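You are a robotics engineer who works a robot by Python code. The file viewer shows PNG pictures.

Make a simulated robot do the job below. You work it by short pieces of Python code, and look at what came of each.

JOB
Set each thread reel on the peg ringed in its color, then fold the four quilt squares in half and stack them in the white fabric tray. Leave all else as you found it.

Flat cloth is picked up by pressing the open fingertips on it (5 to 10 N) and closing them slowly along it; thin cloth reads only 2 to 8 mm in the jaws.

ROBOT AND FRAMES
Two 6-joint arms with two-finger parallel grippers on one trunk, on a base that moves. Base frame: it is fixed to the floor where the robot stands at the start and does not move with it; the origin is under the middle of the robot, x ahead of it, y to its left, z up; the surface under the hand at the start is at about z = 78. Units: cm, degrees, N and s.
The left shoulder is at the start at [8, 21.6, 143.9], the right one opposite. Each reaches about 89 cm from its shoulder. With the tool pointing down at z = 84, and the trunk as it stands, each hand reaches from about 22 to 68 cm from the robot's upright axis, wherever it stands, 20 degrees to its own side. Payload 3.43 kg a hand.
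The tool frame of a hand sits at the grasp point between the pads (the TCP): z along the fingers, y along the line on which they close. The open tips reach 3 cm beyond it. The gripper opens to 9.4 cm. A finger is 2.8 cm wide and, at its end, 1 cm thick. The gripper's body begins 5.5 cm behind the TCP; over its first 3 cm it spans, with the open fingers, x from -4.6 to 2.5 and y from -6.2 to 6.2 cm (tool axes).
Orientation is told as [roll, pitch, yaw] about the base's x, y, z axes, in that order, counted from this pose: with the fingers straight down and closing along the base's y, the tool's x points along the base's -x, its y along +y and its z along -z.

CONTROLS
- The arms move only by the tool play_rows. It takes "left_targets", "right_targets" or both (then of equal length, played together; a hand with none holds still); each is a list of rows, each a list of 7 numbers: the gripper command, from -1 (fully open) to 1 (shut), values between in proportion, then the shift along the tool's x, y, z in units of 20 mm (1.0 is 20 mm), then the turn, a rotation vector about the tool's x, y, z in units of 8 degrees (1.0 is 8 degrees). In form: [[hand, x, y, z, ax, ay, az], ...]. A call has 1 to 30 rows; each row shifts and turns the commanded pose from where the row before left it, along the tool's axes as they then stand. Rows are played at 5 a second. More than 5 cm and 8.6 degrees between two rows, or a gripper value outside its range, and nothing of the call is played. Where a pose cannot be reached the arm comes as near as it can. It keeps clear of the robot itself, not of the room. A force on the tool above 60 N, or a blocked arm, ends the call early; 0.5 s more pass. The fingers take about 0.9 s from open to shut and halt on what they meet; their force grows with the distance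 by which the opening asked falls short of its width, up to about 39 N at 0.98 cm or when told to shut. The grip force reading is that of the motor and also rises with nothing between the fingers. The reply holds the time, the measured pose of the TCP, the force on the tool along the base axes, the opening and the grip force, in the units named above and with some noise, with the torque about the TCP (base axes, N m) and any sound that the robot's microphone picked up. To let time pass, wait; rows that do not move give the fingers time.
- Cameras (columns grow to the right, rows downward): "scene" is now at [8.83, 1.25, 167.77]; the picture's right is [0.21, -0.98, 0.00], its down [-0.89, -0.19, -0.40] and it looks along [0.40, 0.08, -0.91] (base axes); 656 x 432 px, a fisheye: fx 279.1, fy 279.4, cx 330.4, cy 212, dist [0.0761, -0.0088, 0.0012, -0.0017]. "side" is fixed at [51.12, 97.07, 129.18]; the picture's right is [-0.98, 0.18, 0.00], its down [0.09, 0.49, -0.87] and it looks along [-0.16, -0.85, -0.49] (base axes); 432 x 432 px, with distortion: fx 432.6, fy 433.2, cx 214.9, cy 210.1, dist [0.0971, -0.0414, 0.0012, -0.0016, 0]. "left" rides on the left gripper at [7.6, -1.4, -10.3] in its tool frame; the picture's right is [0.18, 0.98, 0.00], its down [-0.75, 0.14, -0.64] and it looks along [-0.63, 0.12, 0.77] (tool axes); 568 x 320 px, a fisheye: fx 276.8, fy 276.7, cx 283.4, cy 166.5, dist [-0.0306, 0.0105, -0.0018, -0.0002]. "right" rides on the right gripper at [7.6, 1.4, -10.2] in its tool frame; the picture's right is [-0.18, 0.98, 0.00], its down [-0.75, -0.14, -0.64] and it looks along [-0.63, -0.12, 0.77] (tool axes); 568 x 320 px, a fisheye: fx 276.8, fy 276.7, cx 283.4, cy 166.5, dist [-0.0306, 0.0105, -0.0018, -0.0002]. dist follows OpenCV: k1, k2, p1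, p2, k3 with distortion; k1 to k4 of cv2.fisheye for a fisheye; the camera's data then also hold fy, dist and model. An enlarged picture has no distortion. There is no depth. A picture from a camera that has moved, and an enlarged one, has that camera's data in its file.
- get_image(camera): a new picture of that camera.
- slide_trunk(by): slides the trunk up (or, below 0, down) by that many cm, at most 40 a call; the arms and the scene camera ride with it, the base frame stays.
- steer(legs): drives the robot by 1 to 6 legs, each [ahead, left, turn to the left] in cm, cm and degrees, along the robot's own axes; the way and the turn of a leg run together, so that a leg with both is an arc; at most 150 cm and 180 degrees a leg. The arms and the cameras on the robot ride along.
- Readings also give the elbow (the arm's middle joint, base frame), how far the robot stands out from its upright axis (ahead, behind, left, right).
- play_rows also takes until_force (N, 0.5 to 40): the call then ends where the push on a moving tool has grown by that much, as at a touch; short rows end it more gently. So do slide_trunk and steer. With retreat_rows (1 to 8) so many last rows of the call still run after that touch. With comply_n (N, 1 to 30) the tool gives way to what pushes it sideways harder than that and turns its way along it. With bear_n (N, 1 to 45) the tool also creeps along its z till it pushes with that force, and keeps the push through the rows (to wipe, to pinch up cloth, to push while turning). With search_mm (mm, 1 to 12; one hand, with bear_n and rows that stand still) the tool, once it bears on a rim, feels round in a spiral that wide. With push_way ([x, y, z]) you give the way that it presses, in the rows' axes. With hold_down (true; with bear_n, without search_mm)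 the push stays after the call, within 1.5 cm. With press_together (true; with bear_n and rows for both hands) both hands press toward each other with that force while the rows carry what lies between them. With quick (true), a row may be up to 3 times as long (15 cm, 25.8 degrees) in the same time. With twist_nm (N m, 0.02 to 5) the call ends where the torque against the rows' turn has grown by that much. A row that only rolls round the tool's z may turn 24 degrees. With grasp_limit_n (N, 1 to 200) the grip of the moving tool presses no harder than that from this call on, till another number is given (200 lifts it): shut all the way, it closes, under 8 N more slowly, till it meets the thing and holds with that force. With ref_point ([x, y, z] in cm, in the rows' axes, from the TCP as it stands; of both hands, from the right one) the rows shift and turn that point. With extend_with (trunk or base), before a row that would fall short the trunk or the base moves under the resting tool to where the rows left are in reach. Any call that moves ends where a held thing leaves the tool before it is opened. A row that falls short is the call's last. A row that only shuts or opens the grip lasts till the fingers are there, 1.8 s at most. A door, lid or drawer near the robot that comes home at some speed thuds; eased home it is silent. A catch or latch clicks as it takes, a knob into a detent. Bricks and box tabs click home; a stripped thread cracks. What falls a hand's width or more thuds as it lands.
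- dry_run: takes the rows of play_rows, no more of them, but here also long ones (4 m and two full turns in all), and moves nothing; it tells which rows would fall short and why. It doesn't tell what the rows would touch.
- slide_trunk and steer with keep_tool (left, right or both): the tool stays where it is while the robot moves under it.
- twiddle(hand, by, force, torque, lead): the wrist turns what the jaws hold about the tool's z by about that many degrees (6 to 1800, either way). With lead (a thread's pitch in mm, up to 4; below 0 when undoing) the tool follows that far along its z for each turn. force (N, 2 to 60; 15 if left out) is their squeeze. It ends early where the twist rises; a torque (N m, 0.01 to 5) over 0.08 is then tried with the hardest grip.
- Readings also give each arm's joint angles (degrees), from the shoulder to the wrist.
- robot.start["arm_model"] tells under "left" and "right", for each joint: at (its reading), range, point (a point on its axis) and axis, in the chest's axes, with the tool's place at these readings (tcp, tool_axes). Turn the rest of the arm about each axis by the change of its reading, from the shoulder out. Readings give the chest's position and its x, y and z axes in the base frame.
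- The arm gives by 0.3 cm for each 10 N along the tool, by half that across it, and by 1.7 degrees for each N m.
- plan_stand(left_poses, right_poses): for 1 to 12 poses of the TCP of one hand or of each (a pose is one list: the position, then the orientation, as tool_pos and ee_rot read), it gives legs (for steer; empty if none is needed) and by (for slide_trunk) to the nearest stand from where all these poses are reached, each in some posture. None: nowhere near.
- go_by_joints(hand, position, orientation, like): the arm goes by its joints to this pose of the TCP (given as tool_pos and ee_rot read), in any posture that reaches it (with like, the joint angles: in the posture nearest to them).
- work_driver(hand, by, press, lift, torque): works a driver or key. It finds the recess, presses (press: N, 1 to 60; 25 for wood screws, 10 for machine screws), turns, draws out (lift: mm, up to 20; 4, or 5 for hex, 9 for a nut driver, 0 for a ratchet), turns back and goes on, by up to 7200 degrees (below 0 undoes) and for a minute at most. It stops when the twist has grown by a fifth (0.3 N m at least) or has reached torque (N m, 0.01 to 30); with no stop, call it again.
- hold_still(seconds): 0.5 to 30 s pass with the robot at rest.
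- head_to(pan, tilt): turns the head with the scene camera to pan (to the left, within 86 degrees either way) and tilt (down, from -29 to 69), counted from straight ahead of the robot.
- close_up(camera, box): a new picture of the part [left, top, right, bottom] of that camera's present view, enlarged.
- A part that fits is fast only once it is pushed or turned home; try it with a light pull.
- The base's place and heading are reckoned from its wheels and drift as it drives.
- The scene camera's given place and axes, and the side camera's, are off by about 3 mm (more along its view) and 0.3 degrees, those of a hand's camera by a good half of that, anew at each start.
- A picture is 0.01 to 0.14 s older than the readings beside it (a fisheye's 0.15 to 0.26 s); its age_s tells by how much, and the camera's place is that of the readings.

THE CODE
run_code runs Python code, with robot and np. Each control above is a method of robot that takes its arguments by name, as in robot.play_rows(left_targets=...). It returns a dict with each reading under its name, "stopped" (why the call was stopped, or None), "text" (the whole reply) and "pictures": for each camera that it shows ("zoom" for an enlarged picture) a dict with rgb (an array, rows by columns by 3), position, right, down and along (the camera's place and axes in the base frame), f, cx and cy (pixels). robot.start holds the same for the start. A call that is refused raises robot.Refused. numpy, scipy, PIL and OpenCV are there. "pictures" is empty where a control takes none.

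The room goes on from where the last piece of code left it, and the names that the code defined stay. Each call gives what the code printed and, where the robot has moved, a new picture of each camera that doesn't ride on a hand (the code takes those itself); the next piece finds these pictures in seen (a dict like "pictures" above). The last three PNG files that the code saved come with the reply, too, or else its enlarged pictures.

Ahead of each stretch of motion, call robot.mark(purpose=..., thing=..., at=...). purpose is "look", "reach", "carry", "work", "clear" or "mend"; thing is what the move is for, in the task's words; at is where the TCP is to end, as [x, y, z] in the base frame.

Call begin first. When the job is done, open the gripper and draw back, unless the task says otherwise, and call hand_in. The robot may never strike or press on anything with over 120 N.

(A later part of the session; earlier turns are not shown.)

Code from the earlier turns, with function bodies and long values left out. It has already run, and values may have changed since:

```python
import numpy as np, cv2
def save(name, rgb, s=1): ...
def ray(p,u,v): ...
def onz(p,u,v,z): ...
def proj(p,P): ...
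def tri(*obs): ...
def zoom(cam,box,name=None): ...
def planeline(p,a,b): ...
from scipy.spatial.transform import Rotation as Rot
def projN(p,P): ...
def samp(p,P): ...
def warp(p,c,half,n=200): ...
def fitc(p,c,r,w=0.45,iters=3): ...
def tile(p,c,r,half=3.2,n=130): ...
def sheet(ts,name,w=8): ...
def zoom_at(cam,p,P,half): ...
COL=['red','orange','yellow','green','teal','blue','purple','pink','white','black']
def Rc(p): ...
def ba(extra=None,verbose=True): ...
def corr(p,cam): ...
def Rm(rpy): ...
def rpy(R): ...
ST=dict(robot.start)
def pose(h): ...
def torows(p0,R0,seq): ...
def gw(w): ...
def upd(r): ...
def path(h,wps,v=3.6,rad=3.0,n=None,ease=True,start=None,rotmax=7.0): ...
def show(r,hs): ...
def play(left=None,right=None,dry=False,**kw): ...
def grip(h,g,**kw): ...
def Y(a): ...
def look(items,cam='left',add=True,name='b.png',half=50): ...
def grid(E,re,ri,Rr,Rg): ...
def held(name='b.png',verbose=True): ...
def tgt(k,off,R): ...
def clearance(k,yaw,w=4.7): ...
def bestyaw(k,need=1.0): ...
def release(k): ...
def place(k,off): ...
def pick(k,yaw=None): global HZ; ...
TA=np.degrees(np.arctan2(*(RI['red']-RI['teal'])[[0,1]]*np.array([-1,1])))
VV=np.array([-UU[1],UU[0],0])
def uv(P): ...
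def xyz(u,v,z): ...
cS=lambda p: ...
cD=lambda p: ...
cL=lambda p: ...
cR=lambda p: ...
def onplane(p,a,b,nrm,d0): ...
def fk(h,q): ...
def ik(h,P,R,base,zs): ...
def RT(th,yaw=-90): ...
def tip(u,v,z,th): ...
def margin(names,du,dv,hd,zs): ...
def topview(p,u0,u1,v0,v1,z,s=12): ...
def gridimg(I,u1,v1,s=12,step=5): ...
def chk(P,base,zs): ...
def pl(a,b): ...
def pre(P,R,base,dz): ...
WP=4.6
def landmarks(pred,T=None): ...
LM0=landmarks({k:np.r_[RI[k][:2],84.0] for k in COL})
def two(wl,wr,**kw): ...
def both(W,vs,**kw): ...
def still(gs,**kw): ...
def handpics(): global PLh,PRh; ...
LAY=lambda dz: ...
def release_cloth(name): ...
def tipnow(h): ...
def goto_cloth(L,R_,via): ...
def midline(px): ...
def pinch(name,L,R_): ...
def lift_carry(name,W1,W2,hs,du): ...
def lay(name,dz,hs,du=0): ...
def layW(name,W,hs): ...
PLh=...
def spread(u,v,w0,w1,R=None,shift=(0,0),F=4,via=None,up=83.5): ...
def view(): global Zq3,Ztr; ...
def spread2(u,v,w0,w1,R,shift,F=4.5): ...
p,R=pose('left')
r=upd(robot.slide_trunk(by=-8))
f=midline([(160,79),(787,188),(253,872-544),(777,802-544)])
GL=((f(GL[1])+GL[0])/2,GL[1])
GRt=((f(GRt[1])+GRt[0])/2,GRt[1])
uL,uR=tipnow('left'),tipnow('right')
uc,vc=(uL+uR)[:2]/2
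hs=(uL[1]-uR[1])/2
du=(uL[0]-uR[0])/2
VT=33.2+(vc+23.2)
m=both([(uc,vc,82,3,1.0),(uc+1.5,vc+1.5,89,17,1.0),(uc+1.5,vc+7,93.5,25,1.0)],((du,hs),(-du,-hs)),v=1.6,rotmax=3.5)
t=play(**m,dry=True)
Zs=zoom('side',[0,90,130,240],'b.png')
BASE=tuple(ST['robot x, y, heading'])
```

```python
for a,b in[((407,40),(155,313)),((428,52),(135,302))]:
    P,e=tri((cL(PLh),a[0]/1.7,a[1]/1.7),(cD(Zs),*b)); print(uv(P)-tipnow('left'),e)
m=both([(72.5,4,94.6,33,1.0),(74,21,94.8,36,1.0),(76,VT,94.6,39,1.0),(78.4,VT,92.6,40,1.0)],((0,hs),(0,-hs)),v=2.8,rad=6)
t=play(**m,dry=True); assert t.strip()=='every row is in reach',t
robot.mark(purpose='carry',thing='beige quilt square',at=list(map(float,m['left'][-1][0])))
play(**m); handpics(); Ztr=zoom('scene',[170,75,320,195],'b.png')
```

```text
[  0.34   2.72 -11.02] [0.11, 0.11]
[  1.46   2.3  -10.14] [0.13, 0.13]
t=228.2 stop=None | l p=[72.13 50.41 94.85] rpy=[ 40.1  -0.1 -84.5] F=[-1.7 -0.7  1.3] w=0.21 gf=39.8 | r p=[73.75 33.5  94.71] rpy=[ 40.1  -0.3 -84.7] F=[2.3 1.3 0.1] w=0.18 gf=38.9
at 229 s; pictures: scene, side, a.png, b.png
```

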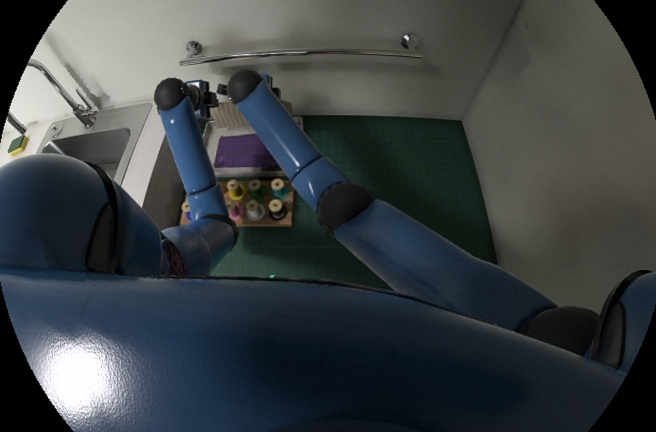

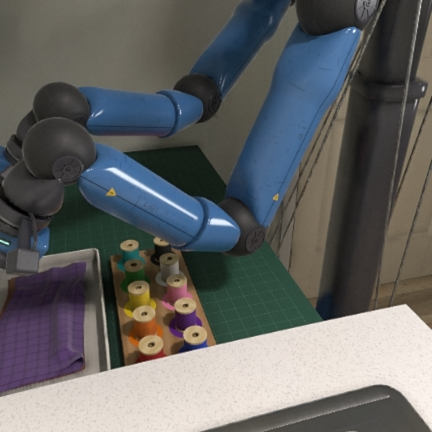

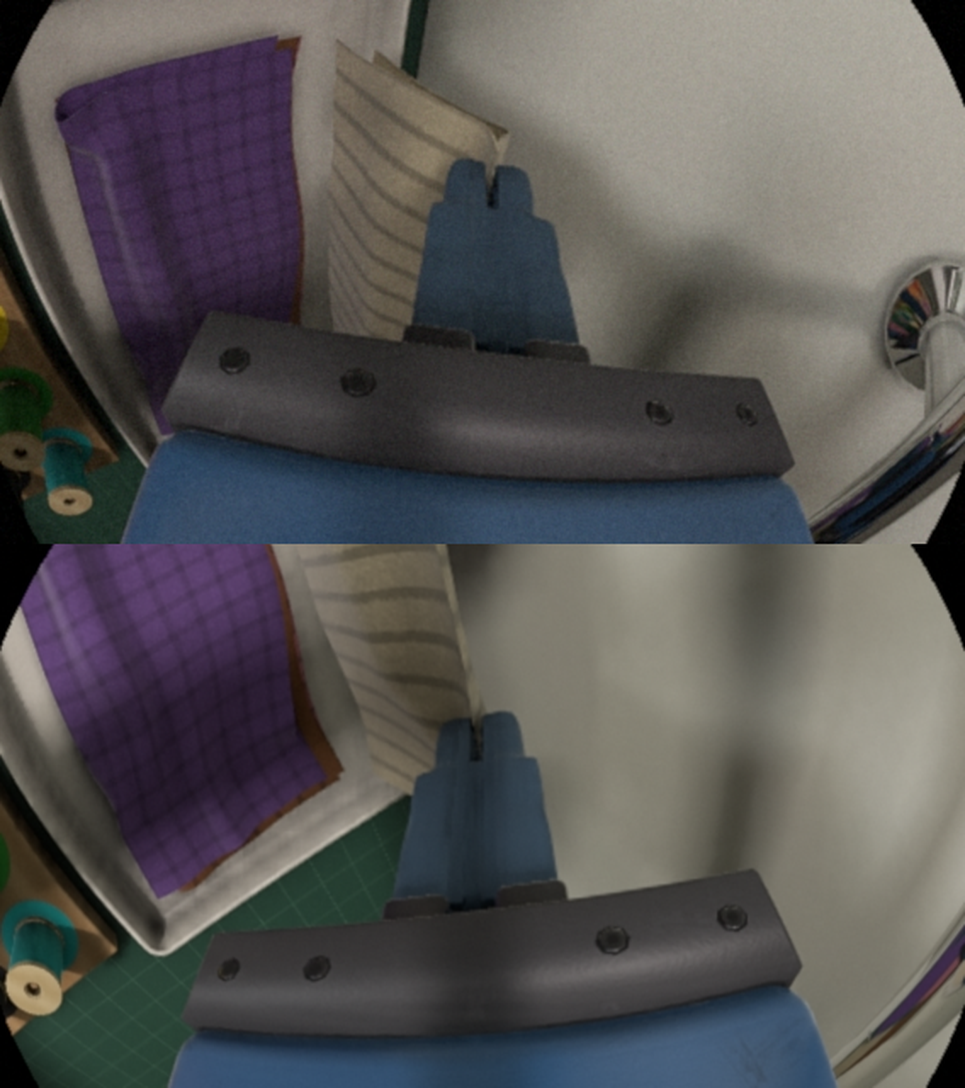

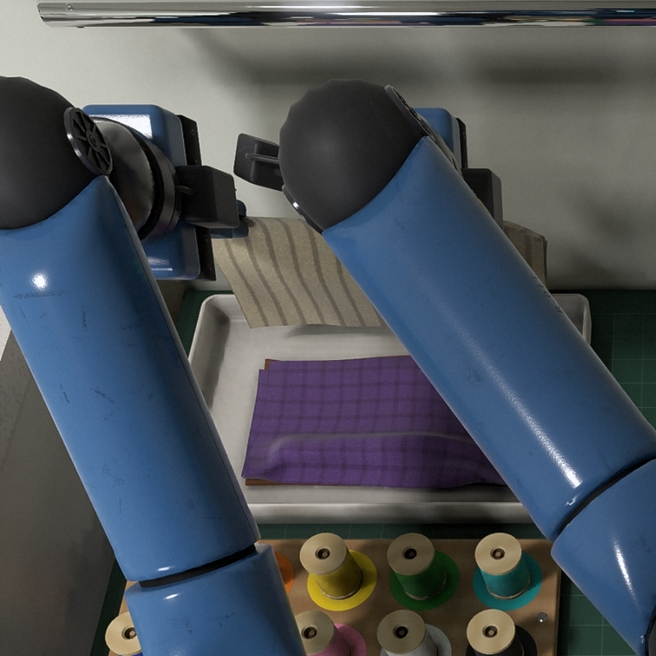

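```python
VT=34.8
Zs=layW('beige',[(77.1,VT,90.3,39,1.0),(74.9,VT,88.7,36,1.0),(71.6,VT,85.9,32,1.0),(68.4,VT,83.0,27,1.0),(66.3,VT,81.0,25,1.0)],hs)
print(uv(ST['left_elbow']))
```

```text
t=232.3 stop=None | l p=[60.39 49.51 83.73] rpy=[ 24.9   0.  -84.6] F=[0.  0.1 1.2] w=0.21 gf=38.7 | r p=[62.14 32.61 83.7 ] rpy=[ 25.2   0.3 -84.3] F=[2.  1.1 2.6] w=0.18 gf=39.0
[29.9  32.12 88.2 ]
at 232 s; pictures: scene, side, a.png, b.png
```

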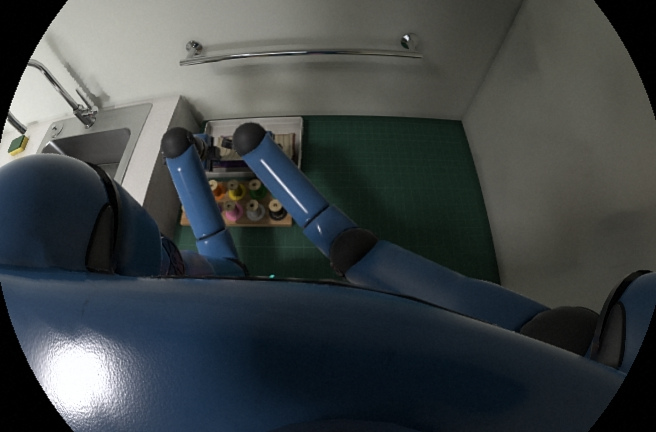

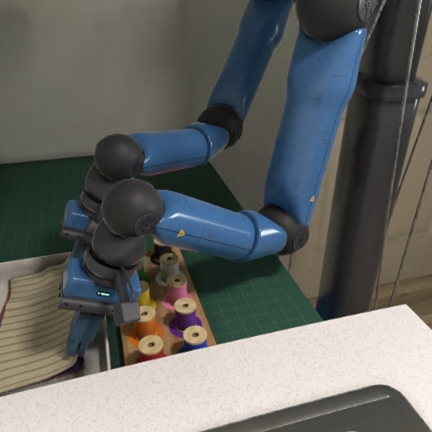

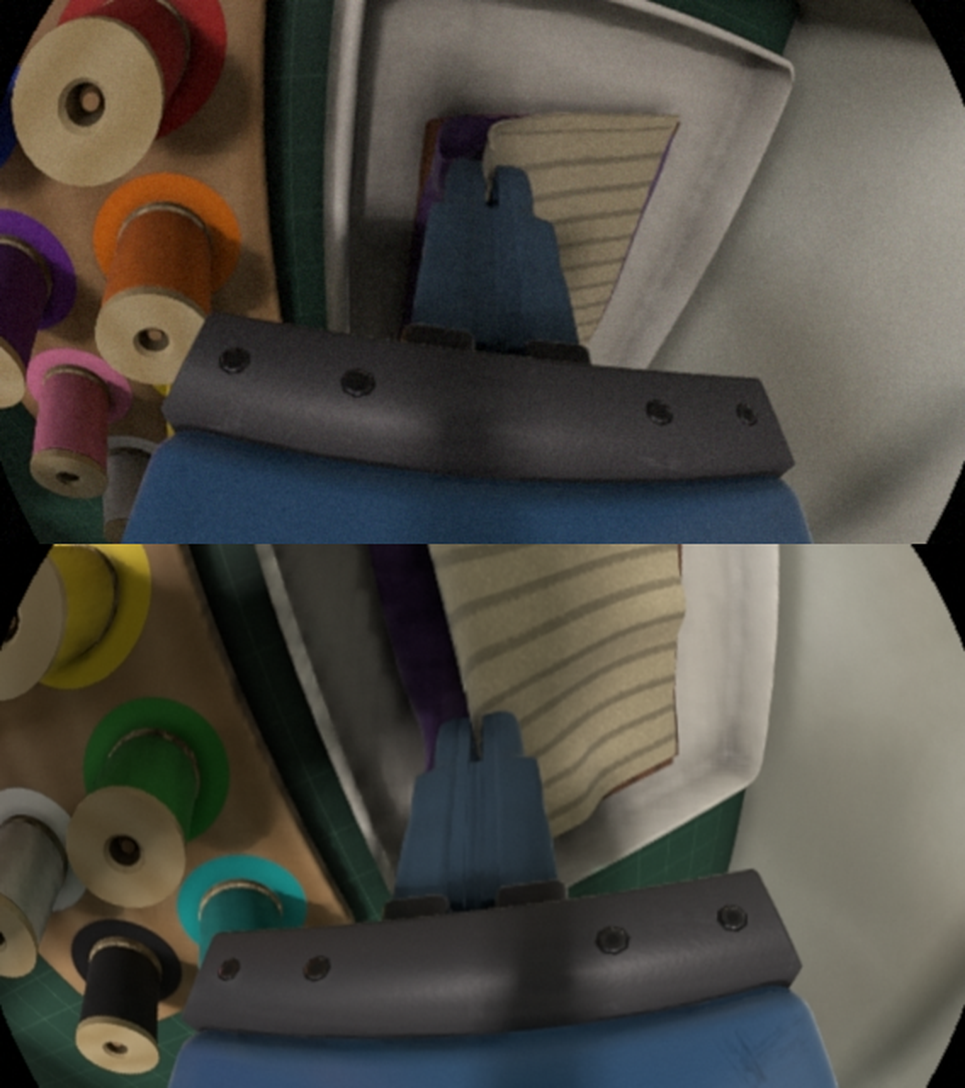

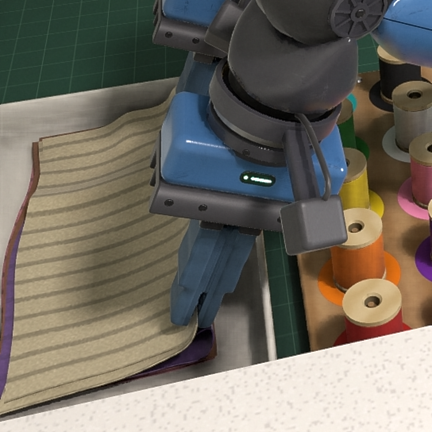

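```python
release_cloth('beige')
out=[]
for h,vend in(('left',2),('right',-18)):
    u,v,z=tipnow(h)
    out.append([(*tip(u-1.7,v,z+2.0,25),gw(2.2)),(*tip(u-1.8,v-1,89,28),gw(3.0)),(*tip(66,vend,90,28),-1.0)])
m=two(*out,v=3.0,rad=2.5)
t=play(**m,dry=True); assert t.strip()=='every row is in reach',t
robot.mark(purpose='clear',thing='beige quilt square',at=list(map(float,m['left'][-1][0])))
play(**m)
Ztr=zoom('scene',[175,105,315,235],'a.png'); save('c.png',gridimg(np.clip(topview(cS(Ztr),60,84,17,52,79.8,26)*1.3,0,255).astype(np.uint8),84,52,26))
Zq3=zoom('side',[0,215,230,400]); save('b.png',Zq3['rgb'],2)
```

```text
t=233.3 stop=None | l p=[60.4  49.53 83.69] rpy=[ 24.9   0.  -84.6] F=[-0.3  0.4  1.1] w=2.21 gf=0.0 | r p=[62.16 32.62 83.66] rpy=[ 25.2   0.3 -84.3] F=[1.5 0.7 2.2] w=2.18 gf=0.0
t=237.6 stop=None | l p=[64.22  8.18 92.7 ] rpy=[ 28.    0.2 -83.9] F=[-0.8  0.7  1. ] w=9.23 gf=0.1 | r p=[ 66.11 -11.61  92.87] rpy=[ 27.9   0.  -84.3] F=[1.7 1.5 2.1] w=9.18 gf=0.0
at 238 s; pictures: scene, side, a.png, c.png, b.png
```

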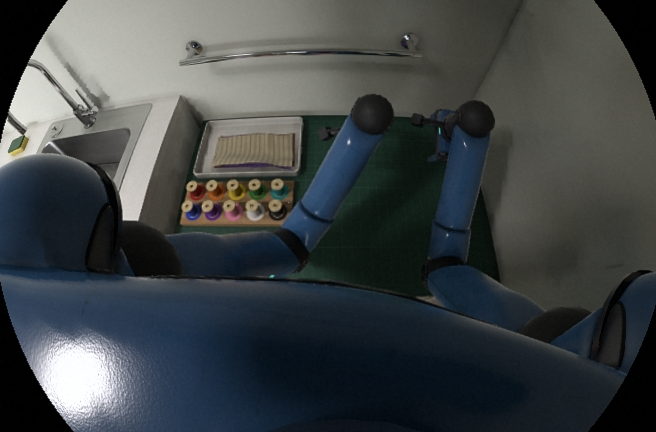

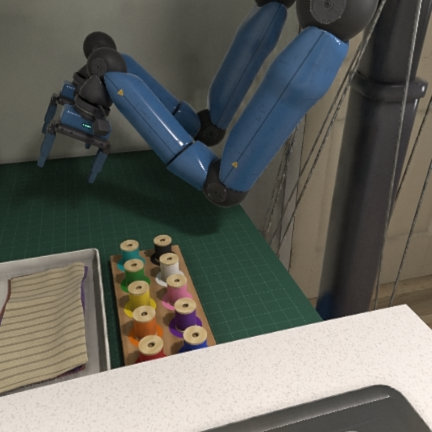

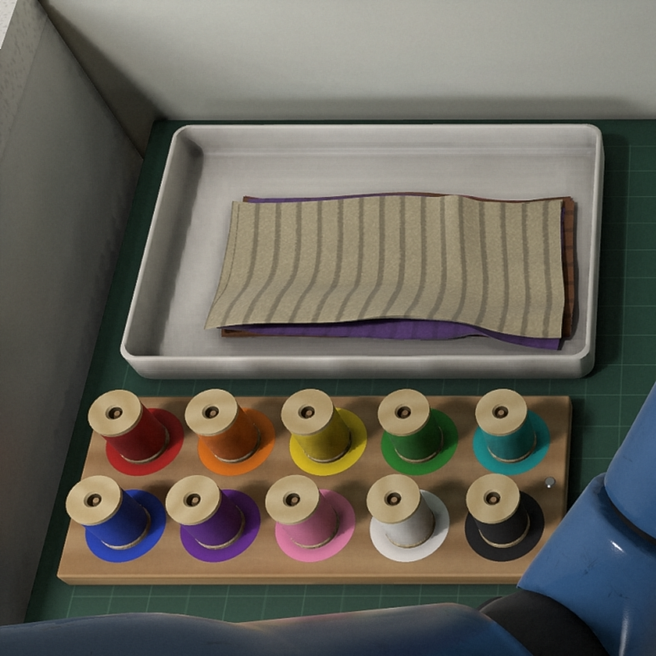

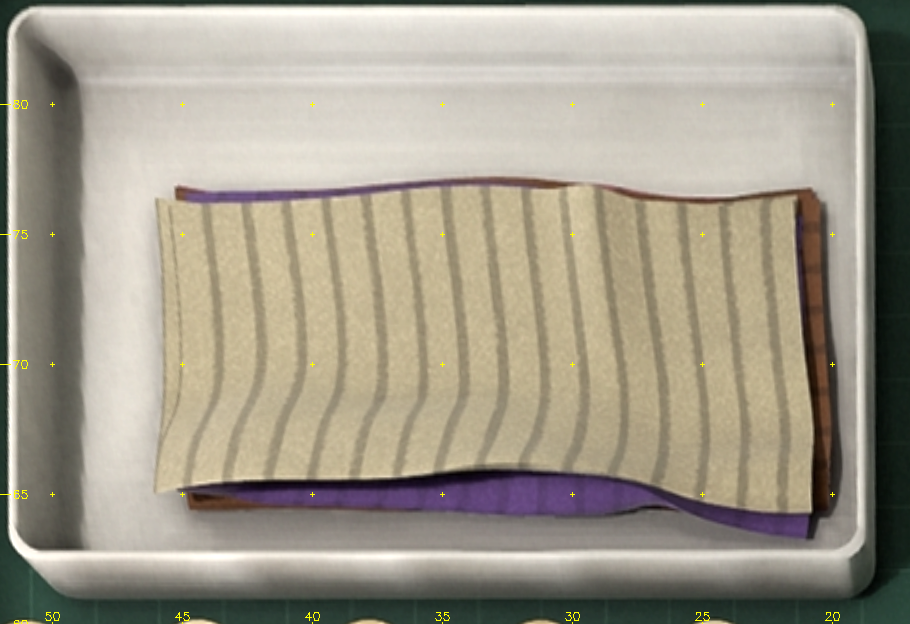

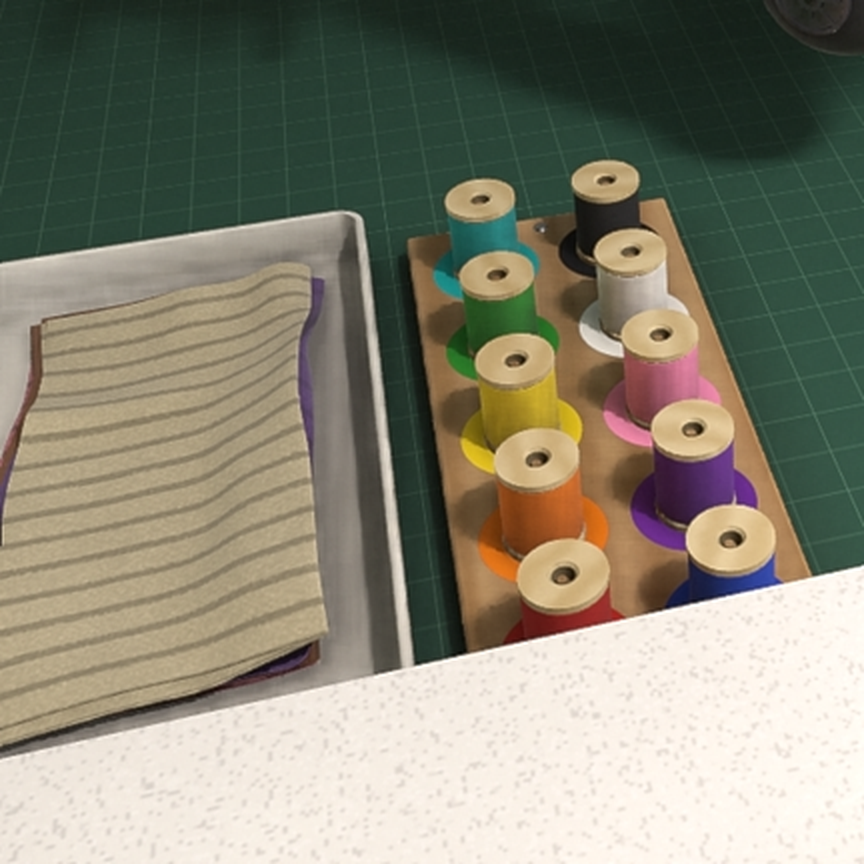

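```python
for nm,a,b in[('fold L',(205,329),(326,634)),('fold R',(562,338),(310,268)),('edge R',(561,199),(42,318))]:
    P,e=tri((cS(Ztr),*a),(cD(Zq3),b[0]/2,b[1]/2)); print(nm,uv(P),e)
LM2=landmarks({k:LM0[k][0] for k in COL})
print({k:(round(float(np.linalg.norm(LM2[k][0]-LM0[k][0])),2),round(float(LM2[k][1]),2)) for k in COL})
save('a.png',gridimg(topview(cS(Ztr),50,90,12,60,80.6,14),90,60,14))
```

```text
fold L [64.58 45.59 80.49] [0.02, 0.02]
fold R [64.45 20.73 79.47] [0.0, 0.0]
edge R [76.74 21.46 79.57] [0.05, 0.05]
{'red': (0.07, 1.65), 'orange': (0.06, 1.65), 'yellow': (0.06, 1.65), 'green': (0.09, 1.64), 'teal': (0.1, 1.65), 'blue': (0.04, 1.65), 'purple': (0.05, 1.65), 'pink': (0.05, 1.64), 'white': (0.05, 1.65), 'black': (0.08, 1.65)}
at 238 s; pictures: a.png
```

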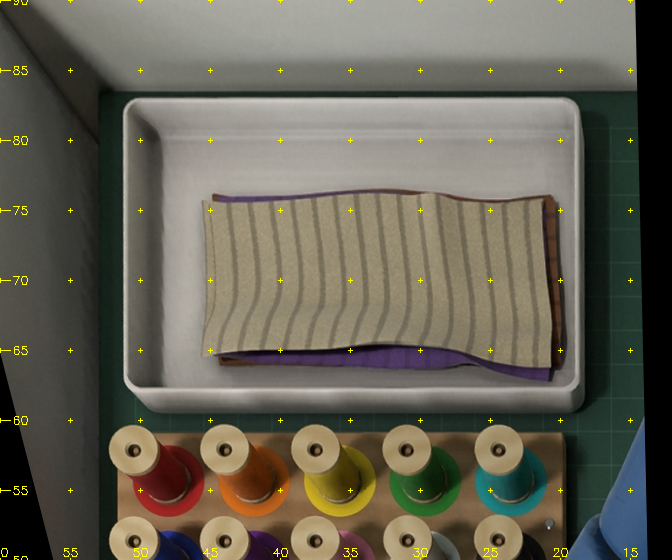

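Request:
hand_in()

```text
Handed in.
```

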